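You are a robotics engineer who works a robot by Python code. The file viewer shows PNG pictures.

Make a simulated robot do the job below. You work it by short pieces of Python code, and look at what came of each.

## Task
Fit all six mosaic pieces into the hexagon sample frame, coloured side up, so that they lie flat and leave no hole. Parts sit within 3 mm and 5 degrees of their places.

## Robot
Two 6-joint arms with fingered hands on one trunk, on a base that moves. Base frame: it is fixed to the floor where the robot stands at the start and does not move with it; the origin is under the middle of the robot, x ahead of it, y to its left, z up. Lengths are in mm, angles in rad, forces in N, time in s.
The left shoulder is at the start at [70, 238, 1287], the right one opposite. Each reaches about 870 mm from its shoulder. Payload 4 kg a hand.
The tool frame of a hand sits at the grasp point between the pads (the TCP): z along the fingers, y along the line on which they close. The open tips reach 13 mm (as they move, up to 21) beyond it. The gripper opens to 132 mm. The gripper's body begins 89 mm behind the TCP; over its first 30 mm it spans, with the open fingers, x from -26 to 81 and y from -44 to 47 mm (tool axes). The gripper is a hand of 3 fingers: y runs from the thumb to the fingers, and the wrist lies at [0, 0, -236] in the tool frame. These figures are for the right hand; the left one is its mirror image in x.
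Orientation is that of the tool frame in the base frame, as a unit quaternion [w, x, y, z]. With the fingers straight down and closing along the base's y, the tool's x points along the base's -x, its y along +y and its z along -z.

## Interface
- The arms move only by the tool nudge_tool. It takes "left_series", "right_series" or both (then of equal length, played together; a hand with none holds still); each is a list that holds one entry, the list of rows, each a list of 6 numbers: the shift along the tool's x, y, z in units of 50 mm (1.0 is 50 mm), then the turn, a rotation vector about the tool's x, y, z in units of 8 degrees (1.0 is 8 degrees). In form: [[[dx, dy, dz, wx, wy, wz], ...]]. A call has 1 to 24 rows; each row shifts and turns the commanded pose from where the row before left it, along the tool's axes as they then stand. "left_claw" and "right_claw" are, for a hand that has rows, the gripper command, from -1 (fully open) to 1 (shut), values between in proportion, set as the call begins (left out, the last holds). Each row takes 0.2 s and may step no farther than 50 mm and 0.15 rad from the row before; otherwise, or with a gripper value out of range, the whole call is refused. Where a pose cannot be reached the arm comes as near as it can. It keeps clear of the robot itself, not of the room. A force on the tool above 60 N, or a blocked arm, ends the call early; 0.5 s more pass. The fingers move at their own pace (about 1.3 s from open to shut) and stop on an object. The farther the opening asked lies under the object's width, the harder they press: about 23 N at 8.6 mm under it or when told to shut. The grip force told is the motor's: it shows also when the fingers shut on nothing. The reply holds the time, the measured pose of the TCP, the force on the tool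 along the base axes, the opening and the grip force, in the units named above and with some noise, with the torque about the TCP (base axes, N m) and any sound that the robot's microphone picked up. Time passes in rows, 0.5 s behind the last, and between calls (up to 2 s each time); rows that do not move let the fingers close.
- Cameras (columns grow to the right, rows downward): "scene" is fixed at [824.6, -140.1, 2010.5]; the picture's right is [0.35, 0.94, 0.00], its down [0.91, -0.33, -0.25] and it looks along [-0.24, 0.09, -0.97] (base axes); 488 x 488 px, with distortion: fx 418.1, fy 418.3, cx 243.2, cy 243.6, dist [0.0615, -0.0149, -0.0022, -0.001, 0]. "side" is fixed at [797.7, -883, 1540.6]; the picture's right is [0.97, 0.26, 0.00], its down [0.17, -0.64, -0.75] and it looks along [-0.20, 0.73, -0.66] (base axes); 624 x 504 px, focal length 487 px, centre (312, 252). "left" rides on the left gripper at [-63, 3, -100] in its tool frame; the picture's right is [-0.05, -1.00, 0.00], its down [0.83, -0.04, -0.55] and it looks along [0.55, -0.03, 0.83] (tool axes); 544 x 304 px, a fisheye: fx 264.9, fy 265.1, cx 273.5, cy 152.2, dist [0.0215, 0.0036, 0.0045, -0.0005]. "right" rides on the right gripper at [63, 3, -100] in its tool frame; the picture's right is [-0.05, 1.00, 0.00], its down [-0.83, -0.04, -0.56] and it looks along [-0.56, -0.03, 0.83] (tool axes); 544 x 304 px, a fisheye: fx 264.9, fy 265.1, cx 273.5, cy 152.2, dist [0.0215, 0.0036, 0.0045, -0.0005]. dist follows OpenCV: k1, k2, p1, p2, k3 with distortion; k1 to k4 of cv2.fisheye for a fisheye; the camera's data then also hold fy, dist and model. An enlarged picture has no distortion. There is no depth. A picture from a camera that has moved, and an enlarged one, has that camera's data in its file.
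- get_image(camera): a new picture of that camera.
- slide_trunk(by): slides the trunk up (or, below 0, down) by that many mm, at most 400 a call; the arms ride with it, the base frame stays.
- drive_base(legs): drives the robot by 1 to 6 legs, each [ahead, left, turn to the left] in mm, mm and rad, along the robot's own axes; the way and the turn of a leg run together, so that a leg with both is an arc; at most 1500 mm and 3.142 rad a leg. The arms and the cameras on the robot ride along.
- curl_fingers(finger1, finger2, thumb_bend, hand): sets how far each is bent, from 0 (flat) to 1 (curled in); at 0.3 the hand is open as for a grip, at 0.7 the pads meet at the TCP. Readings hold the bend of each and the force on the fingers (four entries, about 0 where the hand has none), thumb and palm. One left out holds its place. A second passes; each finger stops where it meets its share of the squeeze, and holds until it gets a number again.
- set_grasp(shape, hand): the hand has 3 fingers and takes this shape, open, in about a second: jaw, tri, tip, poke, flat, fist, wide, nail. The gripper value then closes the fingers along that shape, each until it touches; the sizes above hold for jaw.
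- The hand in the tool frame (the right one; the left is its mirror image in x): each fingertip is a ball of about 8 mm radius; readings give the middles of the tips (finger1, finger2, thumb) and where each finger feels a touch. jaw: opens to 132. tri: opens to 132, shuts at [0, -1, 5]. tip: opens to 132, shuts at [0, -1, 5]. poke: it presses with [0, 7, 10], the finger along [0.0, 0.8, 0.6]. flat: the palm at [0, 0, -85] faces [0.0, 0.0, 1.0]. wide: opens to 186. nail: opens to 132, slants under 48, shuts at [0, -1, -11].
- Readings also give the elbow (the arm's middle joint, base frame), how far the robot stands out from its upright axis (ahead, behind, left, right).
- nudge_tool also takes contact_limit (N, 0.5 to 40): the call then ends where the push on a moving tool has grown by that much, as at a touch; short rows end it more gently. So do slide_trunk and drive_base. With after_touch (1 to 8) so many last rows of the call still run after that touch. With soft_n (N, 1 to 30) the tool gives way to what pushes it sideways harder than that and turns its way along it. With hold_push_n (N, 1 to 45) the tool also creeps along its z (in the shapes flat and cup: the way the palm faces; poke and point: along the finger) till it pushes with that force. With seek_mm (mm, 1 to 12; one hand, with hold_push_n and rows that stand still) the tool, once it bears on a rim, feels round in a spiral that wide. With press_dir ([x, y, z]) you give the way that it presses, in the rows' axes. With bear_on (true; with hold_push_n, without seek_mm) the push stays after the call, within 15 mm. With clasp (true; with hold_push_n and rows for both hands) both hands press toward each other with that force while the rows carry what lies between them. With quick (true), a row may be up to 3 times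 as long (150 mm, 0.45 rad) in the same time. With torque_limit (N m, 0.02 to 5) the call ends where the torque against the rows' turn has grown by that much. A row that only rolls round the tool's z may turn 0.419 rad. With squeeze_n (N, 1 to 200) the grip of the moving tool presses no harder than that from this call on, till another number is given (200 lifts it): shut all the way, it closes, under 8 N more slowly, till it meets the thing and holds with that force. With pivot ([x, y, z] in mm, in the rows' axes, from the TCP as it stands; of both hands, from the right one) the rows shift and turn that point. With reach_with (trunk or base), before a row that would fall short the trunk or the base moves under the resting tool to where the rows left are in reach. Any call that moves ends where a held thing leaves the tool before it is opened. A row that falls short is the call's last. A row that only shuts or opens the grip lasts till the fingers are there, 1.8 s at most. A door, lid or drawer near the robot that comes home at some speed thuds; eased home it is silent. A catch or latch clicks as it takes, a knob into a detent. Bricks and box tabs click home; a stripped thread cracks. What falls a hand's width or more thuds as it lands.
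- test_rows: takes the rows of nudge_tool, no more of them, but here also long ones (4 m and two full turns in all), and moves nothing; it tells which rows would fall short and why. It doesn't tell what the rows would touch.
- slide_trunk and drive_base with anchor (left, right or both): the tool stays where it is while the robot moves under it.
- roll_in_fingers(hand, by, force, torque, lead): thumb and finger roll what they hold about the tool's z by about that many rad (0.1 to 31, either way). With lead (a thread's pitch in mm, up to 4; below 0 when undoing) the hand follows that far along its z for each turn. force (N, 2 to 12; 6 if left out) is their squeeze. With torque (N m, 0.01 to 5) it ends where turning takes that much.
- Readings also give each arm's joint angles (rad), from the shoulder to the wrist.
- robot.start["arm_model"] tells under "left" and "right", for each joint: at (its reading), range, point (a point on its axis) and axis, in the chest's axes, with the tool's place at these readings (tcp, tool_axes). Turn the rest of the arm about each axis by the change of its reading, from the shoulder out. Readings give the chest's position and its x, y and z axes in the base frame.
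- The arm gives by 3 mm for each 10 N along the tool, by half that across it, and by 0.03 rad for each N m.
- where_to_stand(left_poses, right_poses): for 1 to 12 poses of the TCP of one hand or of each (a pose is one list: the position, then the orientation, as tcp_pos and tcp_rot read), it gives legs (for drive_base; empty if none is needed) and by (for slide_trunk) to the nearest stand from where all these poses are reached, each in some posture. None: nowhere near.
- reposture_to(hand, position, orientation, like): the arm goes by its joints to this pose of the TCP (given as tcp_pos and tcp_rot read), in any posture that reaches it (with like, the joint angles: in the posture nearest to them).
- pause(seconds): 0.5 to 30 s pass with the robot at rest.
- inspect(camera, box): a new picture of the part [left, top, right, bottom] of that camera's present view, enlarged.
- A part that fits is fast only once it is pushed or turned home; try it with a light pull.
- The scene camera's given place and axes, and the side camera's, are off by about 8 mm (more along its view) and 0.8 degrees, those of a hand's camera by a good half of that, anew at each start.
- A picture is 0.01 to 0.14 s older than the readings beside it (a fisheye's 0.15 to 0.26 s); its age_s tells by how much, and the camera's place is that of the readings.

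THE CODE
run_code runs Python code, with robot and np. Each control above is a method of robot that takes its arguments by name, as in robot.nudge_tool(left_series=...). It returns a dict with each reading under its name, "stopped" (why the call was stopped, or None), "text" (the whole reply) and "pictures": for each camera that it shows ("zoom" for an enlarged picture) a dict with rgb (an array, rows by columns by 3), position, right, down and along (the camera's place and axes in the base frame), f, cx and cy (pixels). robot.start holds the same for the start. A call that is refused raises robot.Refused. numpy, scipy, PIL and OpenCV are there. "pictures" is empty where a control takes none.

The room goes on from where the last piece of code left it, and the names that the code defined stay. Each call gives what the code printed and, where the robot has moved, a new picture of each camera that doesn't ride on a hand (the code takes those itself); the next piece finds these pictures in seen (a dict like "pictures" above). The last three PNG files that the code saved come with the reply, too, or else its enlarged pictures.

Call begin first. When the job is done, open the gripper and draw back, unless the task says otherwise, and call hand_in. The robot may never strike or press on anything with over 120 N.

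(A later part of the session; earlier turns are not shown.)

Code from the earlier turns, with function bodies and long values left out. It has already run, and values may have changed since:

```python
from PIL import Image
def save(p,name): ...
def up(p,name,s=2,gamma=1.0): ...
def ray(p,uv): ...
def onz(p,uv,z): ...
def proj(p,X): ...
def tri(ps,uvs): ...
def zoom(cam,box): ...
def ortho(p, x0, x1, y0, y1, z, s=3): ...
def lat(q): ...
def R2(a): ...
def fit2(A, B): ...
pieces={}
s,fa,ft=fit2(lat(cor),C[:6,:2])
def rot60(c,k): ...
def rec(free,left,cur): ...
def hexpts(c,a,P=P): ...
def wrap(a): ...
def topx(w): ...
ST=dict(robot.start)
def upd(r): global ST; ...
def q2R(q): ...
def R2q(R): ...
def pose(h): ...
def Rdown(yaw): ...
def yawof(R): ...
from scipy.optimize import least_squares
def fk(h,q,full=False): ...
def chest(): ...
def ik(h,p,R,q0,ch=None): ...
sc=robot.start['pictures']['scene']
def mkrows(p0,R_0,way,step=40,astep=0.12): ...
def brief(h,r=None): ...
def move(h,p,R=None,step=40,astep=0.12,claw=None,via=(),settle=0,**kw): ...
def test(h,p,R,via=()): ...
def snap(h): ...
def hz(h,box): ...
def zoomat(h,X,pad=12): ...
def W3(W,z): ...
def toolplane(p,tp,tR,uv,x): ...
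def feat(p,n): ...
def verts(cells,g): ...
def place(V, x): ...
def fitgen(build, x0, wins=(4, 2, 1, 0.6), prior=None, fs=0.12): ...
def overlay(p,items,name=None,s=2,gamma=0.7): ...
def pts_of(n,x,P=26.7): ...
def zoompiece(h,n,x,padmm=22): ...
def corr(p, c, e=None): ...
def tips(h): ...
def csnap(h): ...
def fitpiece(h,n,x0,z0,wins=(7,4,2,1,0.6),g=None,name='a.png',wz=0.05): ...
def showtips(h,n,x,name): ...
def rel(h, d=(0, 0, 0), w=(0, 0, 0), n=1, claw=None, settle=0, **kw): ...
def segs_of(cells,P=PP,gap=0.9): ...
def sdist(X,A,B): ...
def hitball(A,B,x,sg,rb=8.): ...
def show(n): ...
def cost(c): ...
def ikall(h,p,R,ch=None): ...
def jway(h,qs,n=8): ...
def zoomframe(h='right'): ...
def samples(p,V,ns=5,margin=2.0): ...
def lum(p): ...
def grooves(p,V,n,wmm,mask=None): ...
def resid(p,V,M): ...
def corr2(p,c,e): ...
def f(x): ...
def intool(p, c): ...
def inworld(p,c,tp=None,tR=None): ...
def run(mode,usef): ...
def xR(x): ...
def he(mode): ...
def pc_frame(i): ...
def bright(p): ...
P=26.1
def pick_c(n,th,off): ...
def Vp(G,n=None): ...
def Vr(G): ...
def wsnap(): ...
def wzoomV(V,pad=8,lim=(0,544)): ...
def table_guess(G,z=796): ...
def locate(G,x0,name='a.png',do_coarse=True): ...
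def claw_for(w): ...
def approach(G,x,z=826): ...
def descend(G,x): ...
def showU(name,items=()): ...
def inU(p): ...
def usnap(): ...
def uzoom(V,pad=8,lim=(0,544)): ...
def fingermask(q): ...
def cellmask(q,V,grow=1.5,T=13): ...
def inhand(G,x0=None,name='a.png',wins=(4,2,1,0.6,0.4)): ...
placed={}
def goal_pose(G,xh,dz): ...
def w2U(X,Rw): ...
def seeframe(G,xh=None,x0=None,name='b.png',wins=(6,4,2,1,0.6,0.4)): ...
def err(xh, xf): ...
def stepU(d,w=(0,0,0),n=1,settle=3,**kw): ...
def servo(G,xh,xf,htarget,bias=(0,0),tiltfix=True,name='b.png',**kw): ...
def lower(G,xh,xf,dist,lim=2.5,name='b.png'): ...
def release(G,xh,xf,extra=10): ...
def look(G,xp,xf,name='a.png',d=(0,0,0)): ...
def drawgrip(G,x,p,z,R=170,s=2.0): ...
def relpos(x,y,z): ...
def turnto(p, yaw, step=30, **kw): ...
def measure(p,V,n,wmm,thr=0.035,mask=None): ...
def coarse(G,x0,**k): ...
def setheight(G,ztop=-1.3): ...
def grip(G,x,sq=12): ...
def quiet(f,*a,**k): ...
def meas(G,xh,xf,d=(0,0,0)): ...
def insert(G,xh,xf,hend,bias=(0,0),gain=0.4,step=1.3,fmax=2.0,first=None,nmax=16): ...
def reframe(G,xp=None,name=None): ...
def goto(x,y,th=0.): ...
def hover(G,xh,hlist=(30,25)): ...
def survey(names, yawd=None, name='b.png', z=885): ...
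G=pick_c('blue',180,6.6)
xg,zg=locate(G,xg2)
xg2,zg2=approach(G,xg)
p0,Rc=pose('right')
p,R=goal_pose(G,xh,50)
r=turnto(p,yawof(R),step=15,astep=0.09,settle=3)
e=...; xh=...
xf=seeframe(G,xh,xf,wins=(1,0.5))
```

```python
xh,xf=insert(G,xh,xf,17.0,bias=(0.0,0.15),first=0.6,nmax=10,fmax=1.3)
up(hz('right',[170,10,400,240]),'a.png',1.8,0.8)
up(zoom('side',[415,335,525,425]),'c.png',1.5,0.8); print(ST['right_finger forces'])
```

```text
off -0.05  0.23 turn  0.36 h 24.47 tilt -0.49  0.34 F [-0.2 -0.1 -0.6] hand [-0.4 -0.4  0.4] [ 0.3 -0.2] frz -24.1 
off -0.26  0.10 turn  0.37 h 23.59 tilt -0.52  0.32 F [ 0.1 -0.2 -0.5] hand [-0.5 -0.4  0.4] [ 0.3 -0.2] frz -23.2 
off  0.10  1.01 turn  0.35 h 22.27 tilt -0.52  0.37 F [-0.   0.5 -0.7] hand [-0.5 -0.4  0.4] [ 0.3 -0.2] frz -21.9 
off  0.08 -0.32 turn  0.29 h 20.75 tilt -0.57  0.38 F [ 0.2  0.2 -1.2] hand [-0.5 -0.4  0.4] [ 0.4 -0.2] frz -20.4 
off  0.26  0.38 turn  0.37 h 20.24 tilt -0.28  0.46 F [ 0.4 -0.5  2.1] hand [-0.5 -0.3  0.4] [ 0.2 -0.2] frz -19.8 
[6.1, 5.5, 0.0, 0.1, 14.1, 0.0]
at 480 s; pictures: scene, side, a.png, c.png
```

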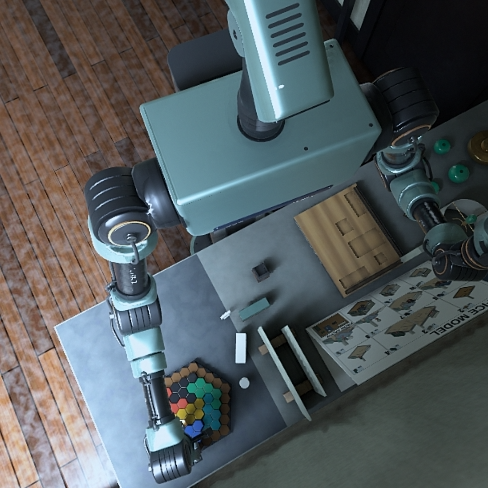

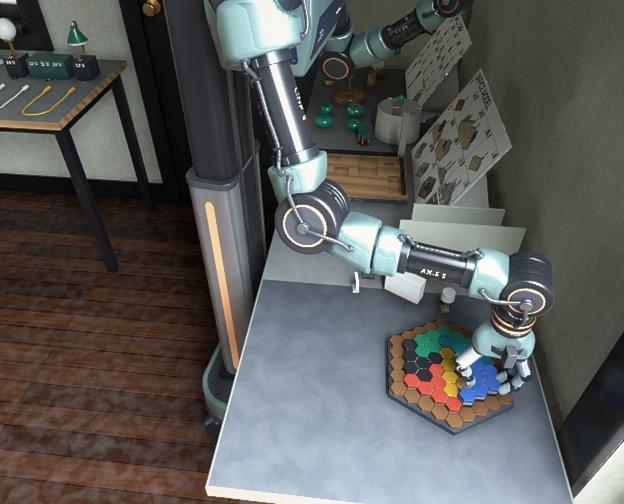

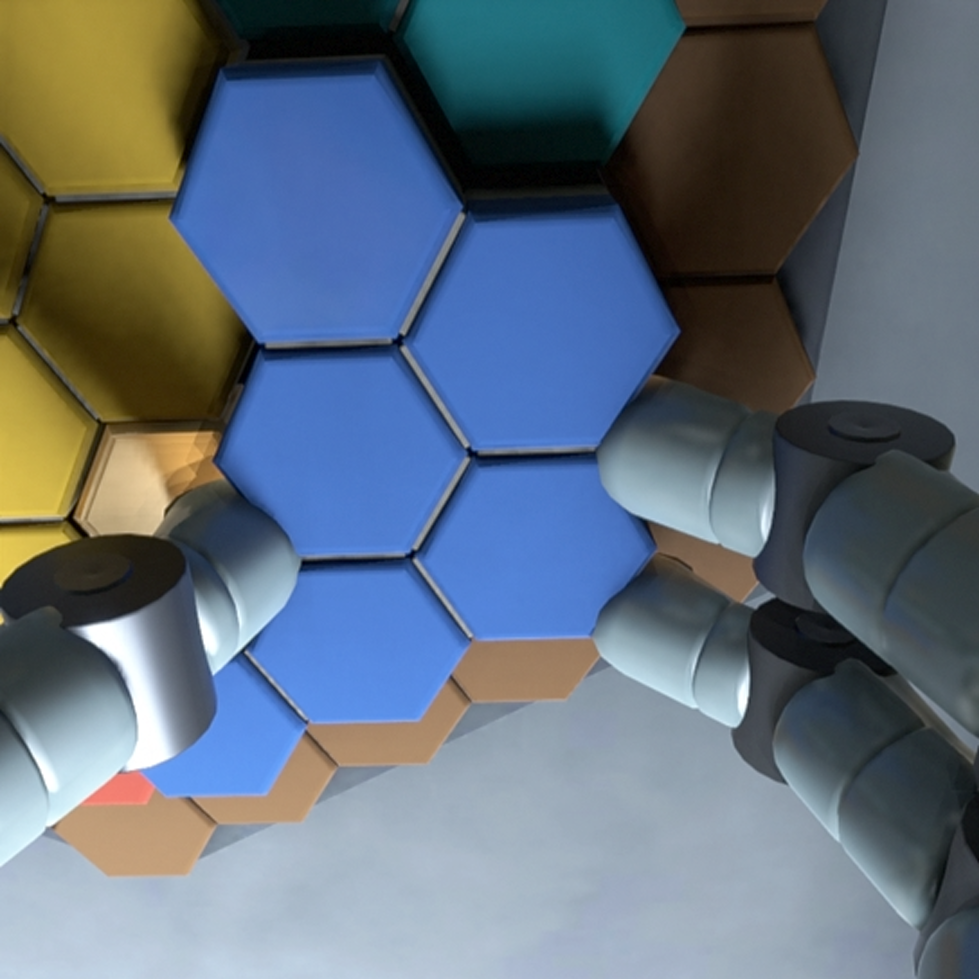

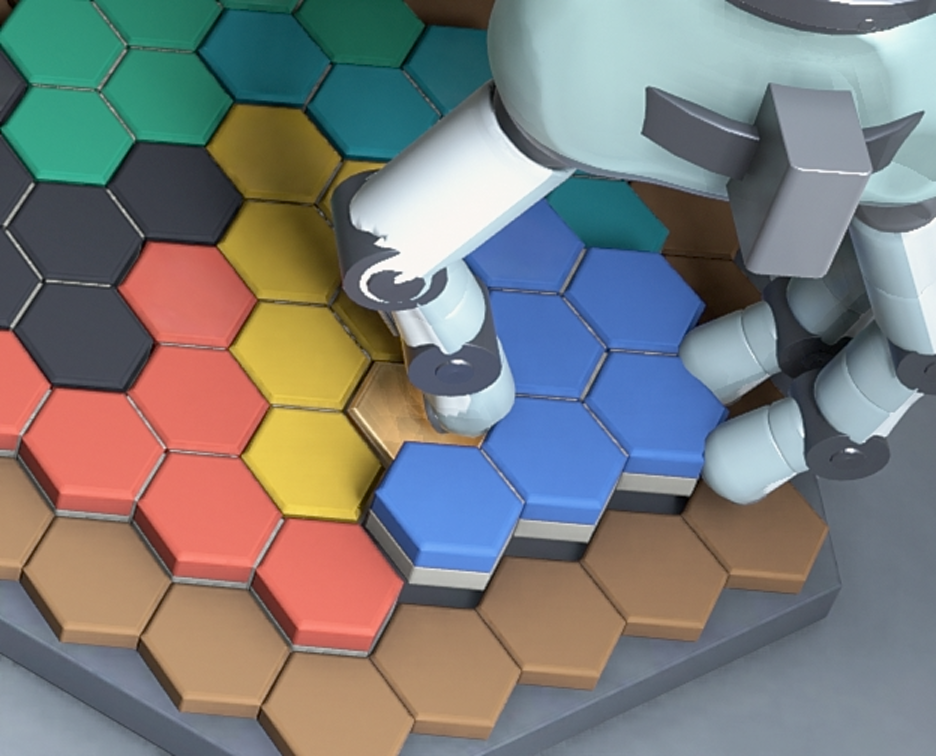

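```python
r=rel('right',claw=claw_for(46),n=6); brief('right'); print(r.get('right_mean force'),r['right_finger forces'],[l for l in r['text'].split('\n') if 'sound' in l])
up(hz('right',[170,10,400,240]),'b.png',1.8,0.8)
up(zoom('side',[415,335,525,425]),'c.png',1.5,0.8)
x0=xf.copy(); x0[2]+=8
xp=inhand(G,x0,name='a.png',wins=(5,3,2,1,0.6,0.4)); xf=seeframe(G,xp,xf,name=None,wins=(2,1,0.6,0.4)); err(xp,xf)
```

```text
right [ 966.6 -344.9  822. ] yaw -80.7 tilt [ 0.17 -0.15] F [-0.1, 0.5, 1.3] w 44.8 g 0.0 q [ 0.25  0.27  0.    1.28  0.26 -1.53 -0.23] stop None
[0.69, -0.19, 2.17] [0.0, 0.0, 0.0, 0.0, 1.8, 0.0] []
in hand [ -1.03  -0.99 -11.52] [ 0.    0.15 -0.01] res 0.043 106
frame   [ -0.32  -1.14 -19.67] [-1.02  0.05  0.25] res 0.09 193 vs guess [ 0.5 -0.4  0.1]
  offset [-0.75  0.16] turn 1.03 top over rim 8.15 tilt [-0.1   0.26]
at 482 s; pictures: scene, side, b.png, c.png, a.png
```

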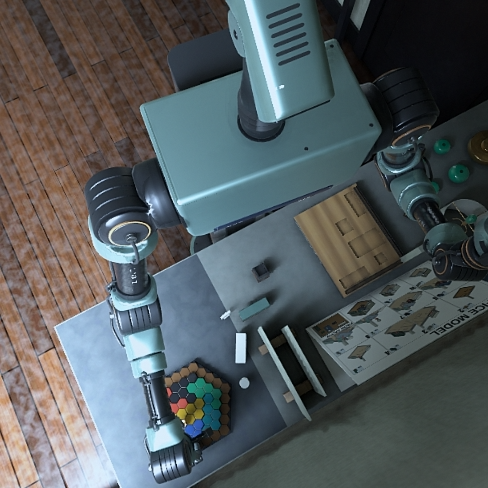

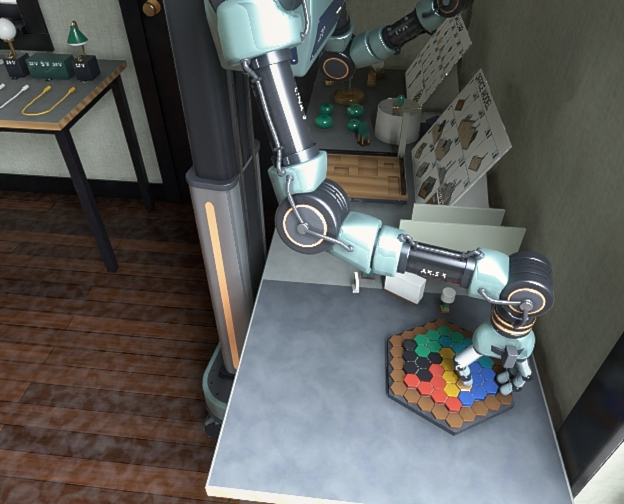

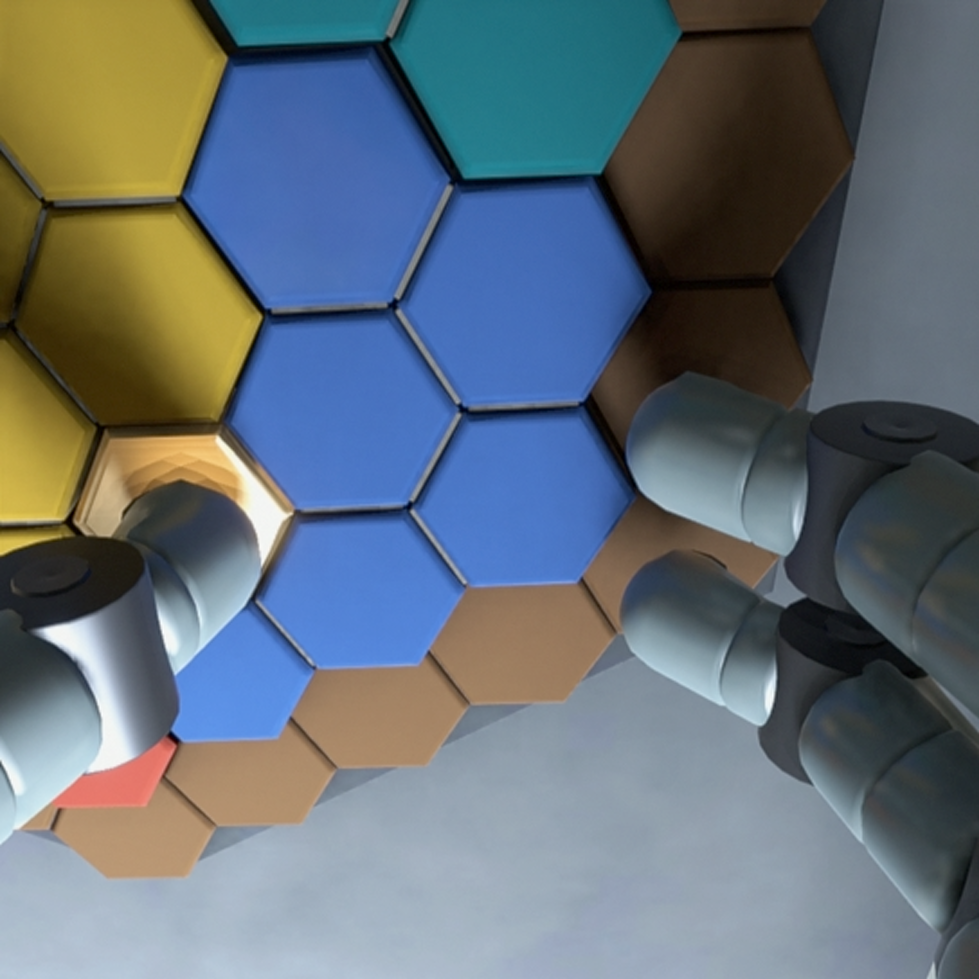

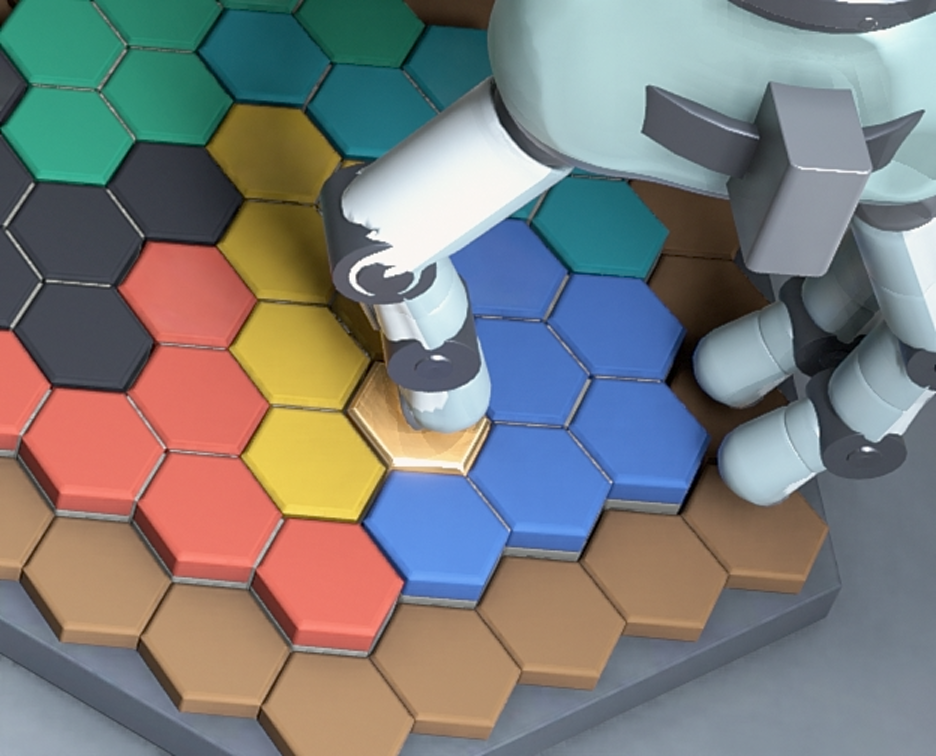

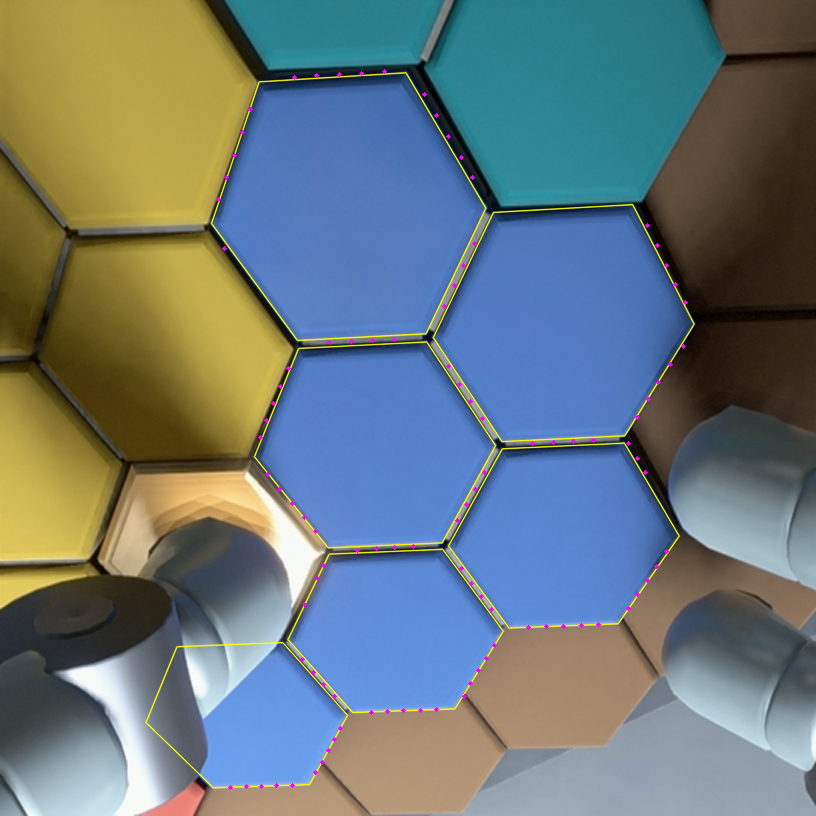

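```python
placed['blue']=True
p0,Rc=pose('right'); r=move('right',[p0[0],p0[1],885],Rc,step=15)
r=move('right',[903,-300,885],Rdown(np.radians(-81)),claw=-1,settle=6); sv=survey(placed,name=None)
r=turnto([893,-332,880],np.radians(30),settle=4); sv=survey(placed,name=None)
r=turnto(relpos(350,-400,930),0.); goto(120,0); brief('right')
z1=zoom('scene',[140,355,250,465]); z2=zoom('side',[375,310,525,440]); up(z1,'a.png',2); up(z2,'b.png',1.8)
now=robot.get_image(camera='scene')['pictures']['scene']
Image.fromarray(np.vstack([ortho(p,400,1050,-700,800,795,0.9) for p in (sc,now)])).save('c.png')
```

```text
green   off  0.55 -0.46 turn -0.01 cell tops over rim [7.2 7.7 8.6 8.9 9.4 9.7] n 107 res 0.097
black   off  1.93 -1.30 turn  0.72 cell tops over rim [13.1 11.8 12.8 13.8 11.4 11.1] n 76 res 0.117
teal    off  0.54 -0.15 turn  0.30 cell tops over rim [8.  7.9 7.8 7.8 8.2 8.1] n 99 res 0.078
yellow  off  1.68  0.55 turn -0.18 cell tops over rim [10.4 11.3 12.3 13.2 11.3 12.3] n 84 res 0.061
red     off  0.27 -0.32 turn -0.68 cell tops over rim [8.7 8.7 8.7 8.5 8.8 9. ] n 90 res 0.056
blue    off  1.63  0.63 turn  1.31 cell tops over rim [9.6 9.6 9.7 9.8 9.9 9.9] n 97 res 0.051
green   off -0.73  0.65 turn  0.09 cell tops over rim [ 9.4  9.6  9.9 10.2 10.3 10.6] n 104 res 0.061
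black   off -0.11  0.59 turn -0.53 cell tops over rim [14.9 14.4 13.7 13.  13.1 11.9] n 85 res 0.118
teal    off  0.36  0.53 turn -0.20 cell tops over rim [8.8 8.8 8.9 8.9 8.9 8.9] n 84 res 0.058
yellow  off -0.20  0.97 turn  0.08 cell tops over rim [9.4 9.3 9.3 9.2 9.4 9.4] n 89 res 0.094
red     off  0.12  0.59 turn  0.11 cell tops over rim [9.6 9.2 8.8 8.4 9.1 9.5] n 99 res 0.09
blue    off  0.73  0.91 turn  0.89 cell tops over rim [8.6 8.8 8.9 8.6 8.8 8.5] n 91 res 0.057
base [125.5, -3.6, 0.016] None
right [ 475.5 -395.8  929.4] yaw 0.2 tilt [ 0.11 -0.11] F [-0.3, 0.7, -0.7] w 131.7 g 0.1 q [-0.29  0.87  0.    2.02  0.82 -1.58 -1.23] stop None
at 494 s; pictures: scene, side, a.png, b.png, c.png
```

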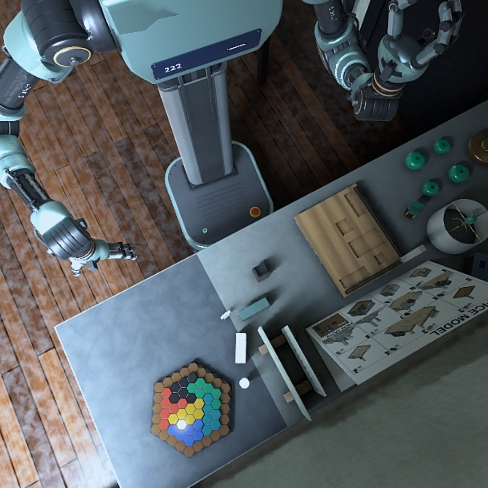

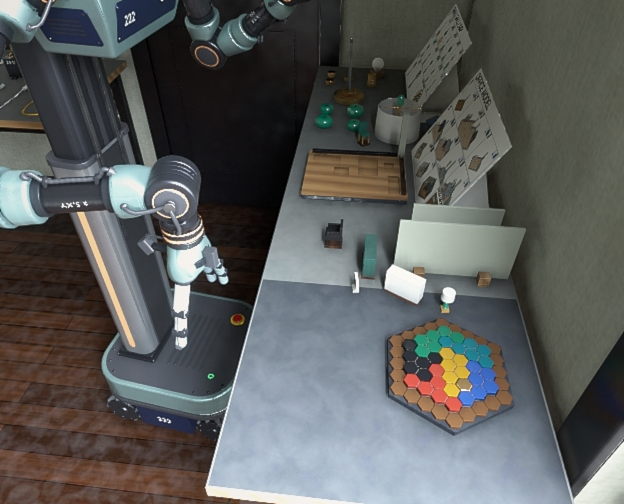

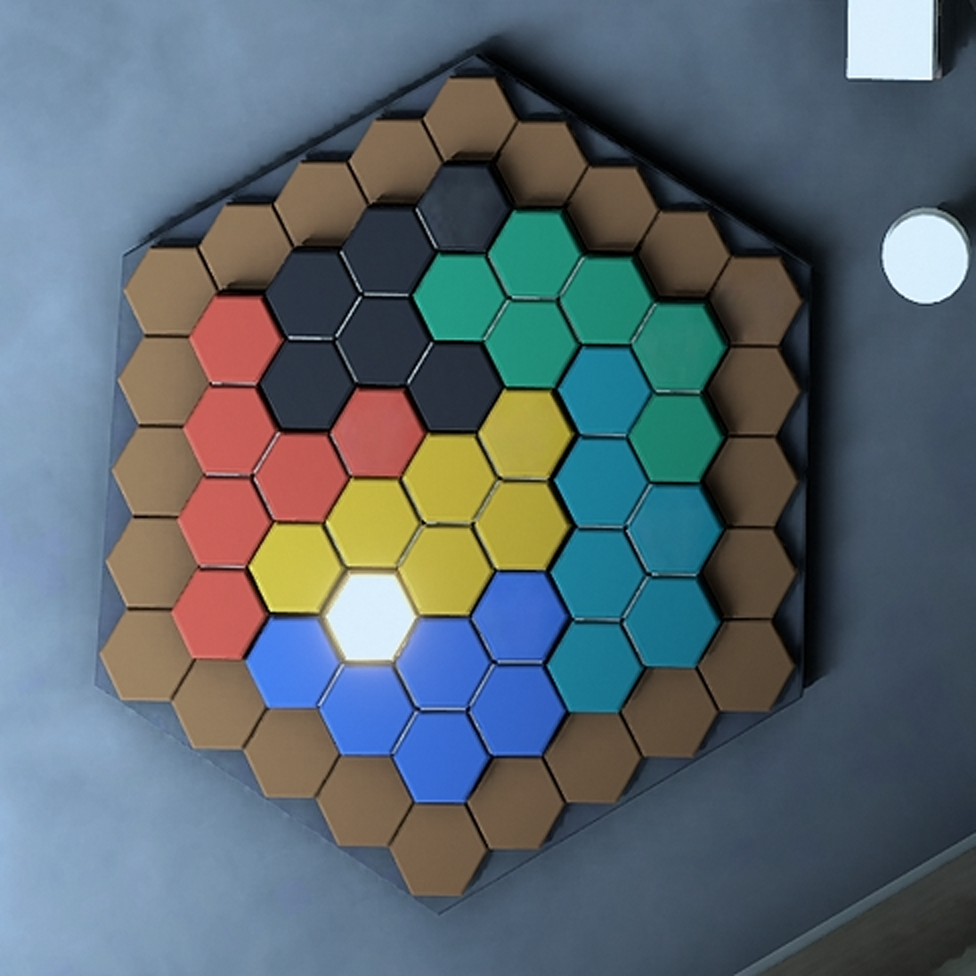

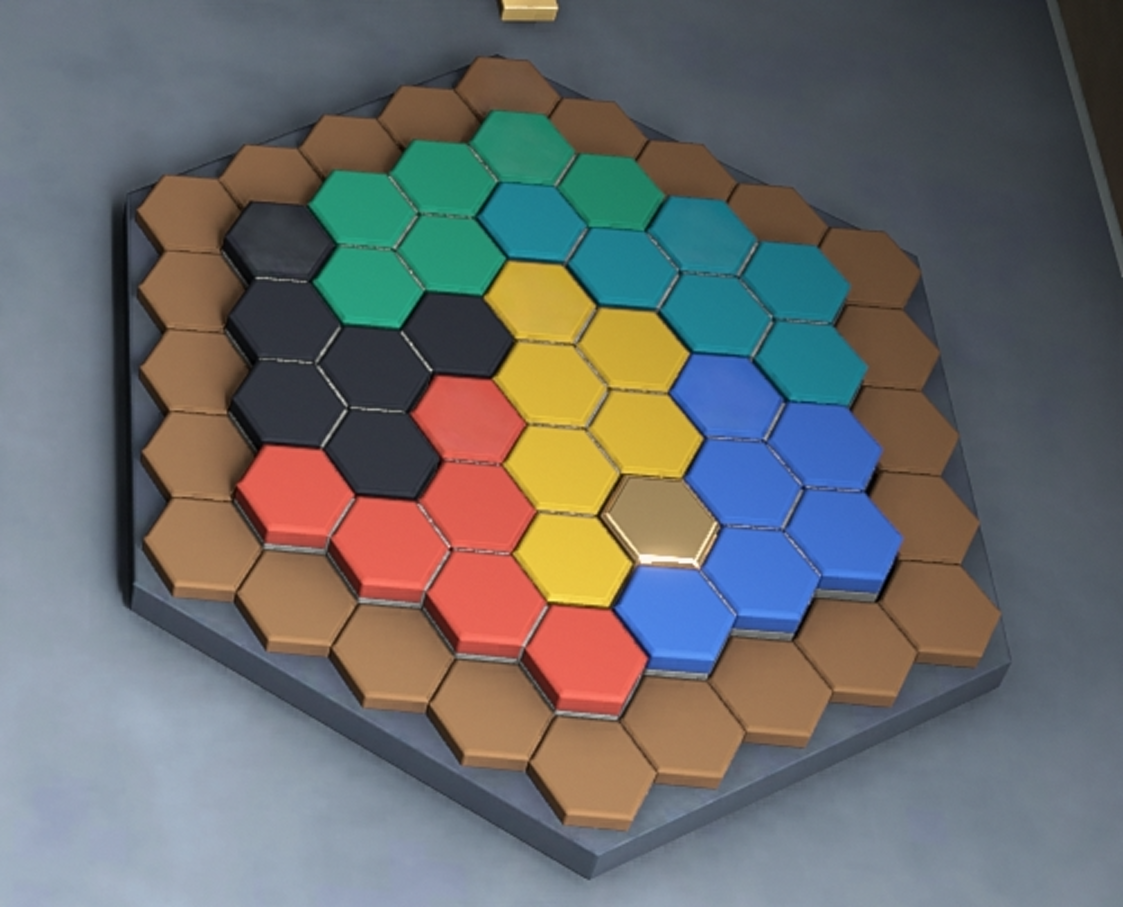

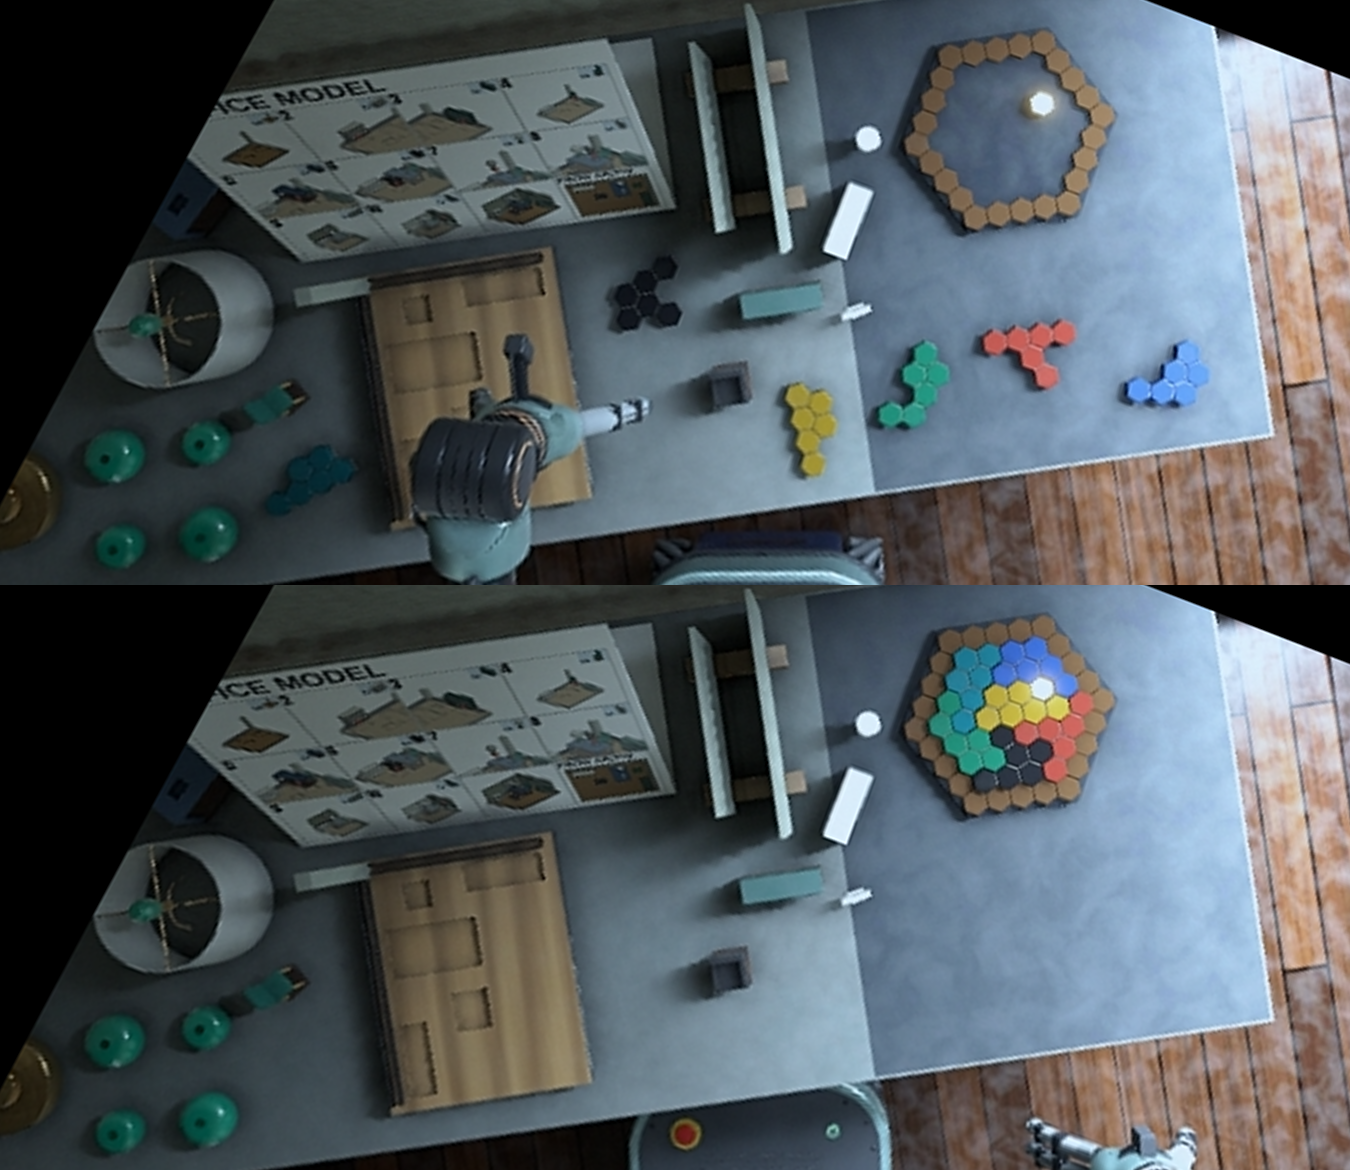

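```python
G0=dict(n=None,th=0.,mid=np.zeros(2)); cams=[]
for z in (z1,z2):
    feat(z,'rim'); lum(z); x0=np.r_[901.5,-317.5,809.5,fa,0,0]; Vs=Vr(G0)*(25.74/P)
    q=dict(z); q['mask']=np.zeros(z['rgb'].shape[:2],bool)
    for m in placed: q['mask']|=cellmask(q,place((Vp(G0,m)+[0,0,7.9])*(25.74/P),x0),grow=1.0)
    x,s,Ms=fitgen(lambda x:[(q,place(Vs,x),'rim')],x0,wins=(7,4,2,1,0.6),prior=lambda x:x[4:6]*20)
    c=dict(z); c['position']=xR(x).T@(z['position']-x[:3])*(P/25.74)
    for k in ('right','down','along'): c[k]=xR(x).T@z[k]
    cams.append(c); print('rim fit',np.median(abs(s.fun)).round(2),len(s.fun))
for n in placed:
    Gn=dict(n=n,th=0.,mid=(lat(pieces[n]['goal'])*P).mean(0)); V=Vp(Gn); x=np.r_[Gn['mid'],10.,0,0,0]
    for w in (2.5,1.5,0.8):
        Ms=[dict(zip('KWNm',grooves(c,place(V,x),n,w)),sc=2.) for c in cams]
        s=least_squares(lambda x:np.concatenate([resid(c,place(V,x),M) for c,M in zip(cams,Ms)]),x,loss='cauchy',f_scale=0.3,x_scale='jac'); x=s.x
    print(f"{n:7s} off",(x[:2]-Gn['mid']).round(2),'turn',np.degrees(x[3]).round(2),'tops over rim',place(V,x).reshape(-1,18,3)[:,:6,2].mean(1).round(1),len(s.fun),np.median(abs(s.fun)).round(2))
print(ST['left_gripper_width'],ST['right_gripper_width'])
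r=rel('left',n=8,claw=-1); print(r['left_gripper_width'])
```

```text
rim fit 0.09 278
rim fit 0.08 249
green   off [0.52 0.02] turn -0.28 tops over rim [6.8 7.1 7.2 7.1 7.4 7.2] 56 0.09
black   off [0.63 0.52] turn -0.08 tops over rim [7.2 7.1 7.2 7.3 7.1 7.1] 56 0.05
teal    off [ 0.71 -0.16] turn -0.28 tops over rim [6.7 6.8 6.9 7.  7.8 7.9] 64 0.07
yellow  off [0.15 0.62] turn -0.14 tops over rim [7.6 7.5 7.3 7.2 7.2 7.1] 55 0.06
red     off [0.04 0.26] turn -0.17 tops over rim [7.4 7.4 7.4 7.5 7.3 7.2] 48 0.03
blue    off [0.72 0.38] turn 0.8 tops over rim [7.6 7.6 7.6 7.5 7.5 7.4] 64 0.04
26.2 131.7
131.3
at 496 s; pictures: scene, side
```

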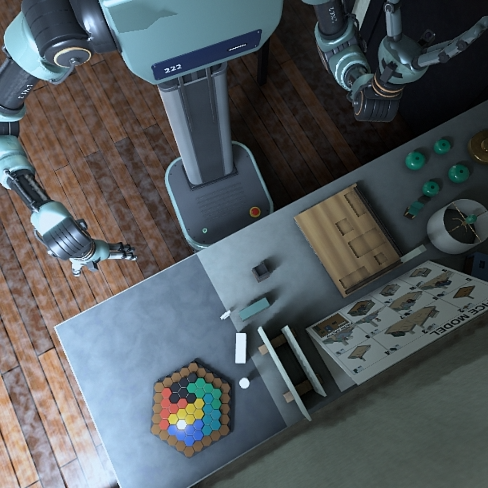

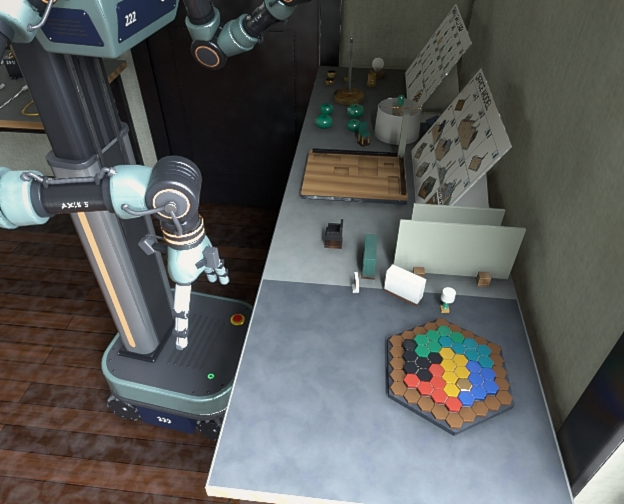

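Request:
hand_in()

```text
Handed in.
```

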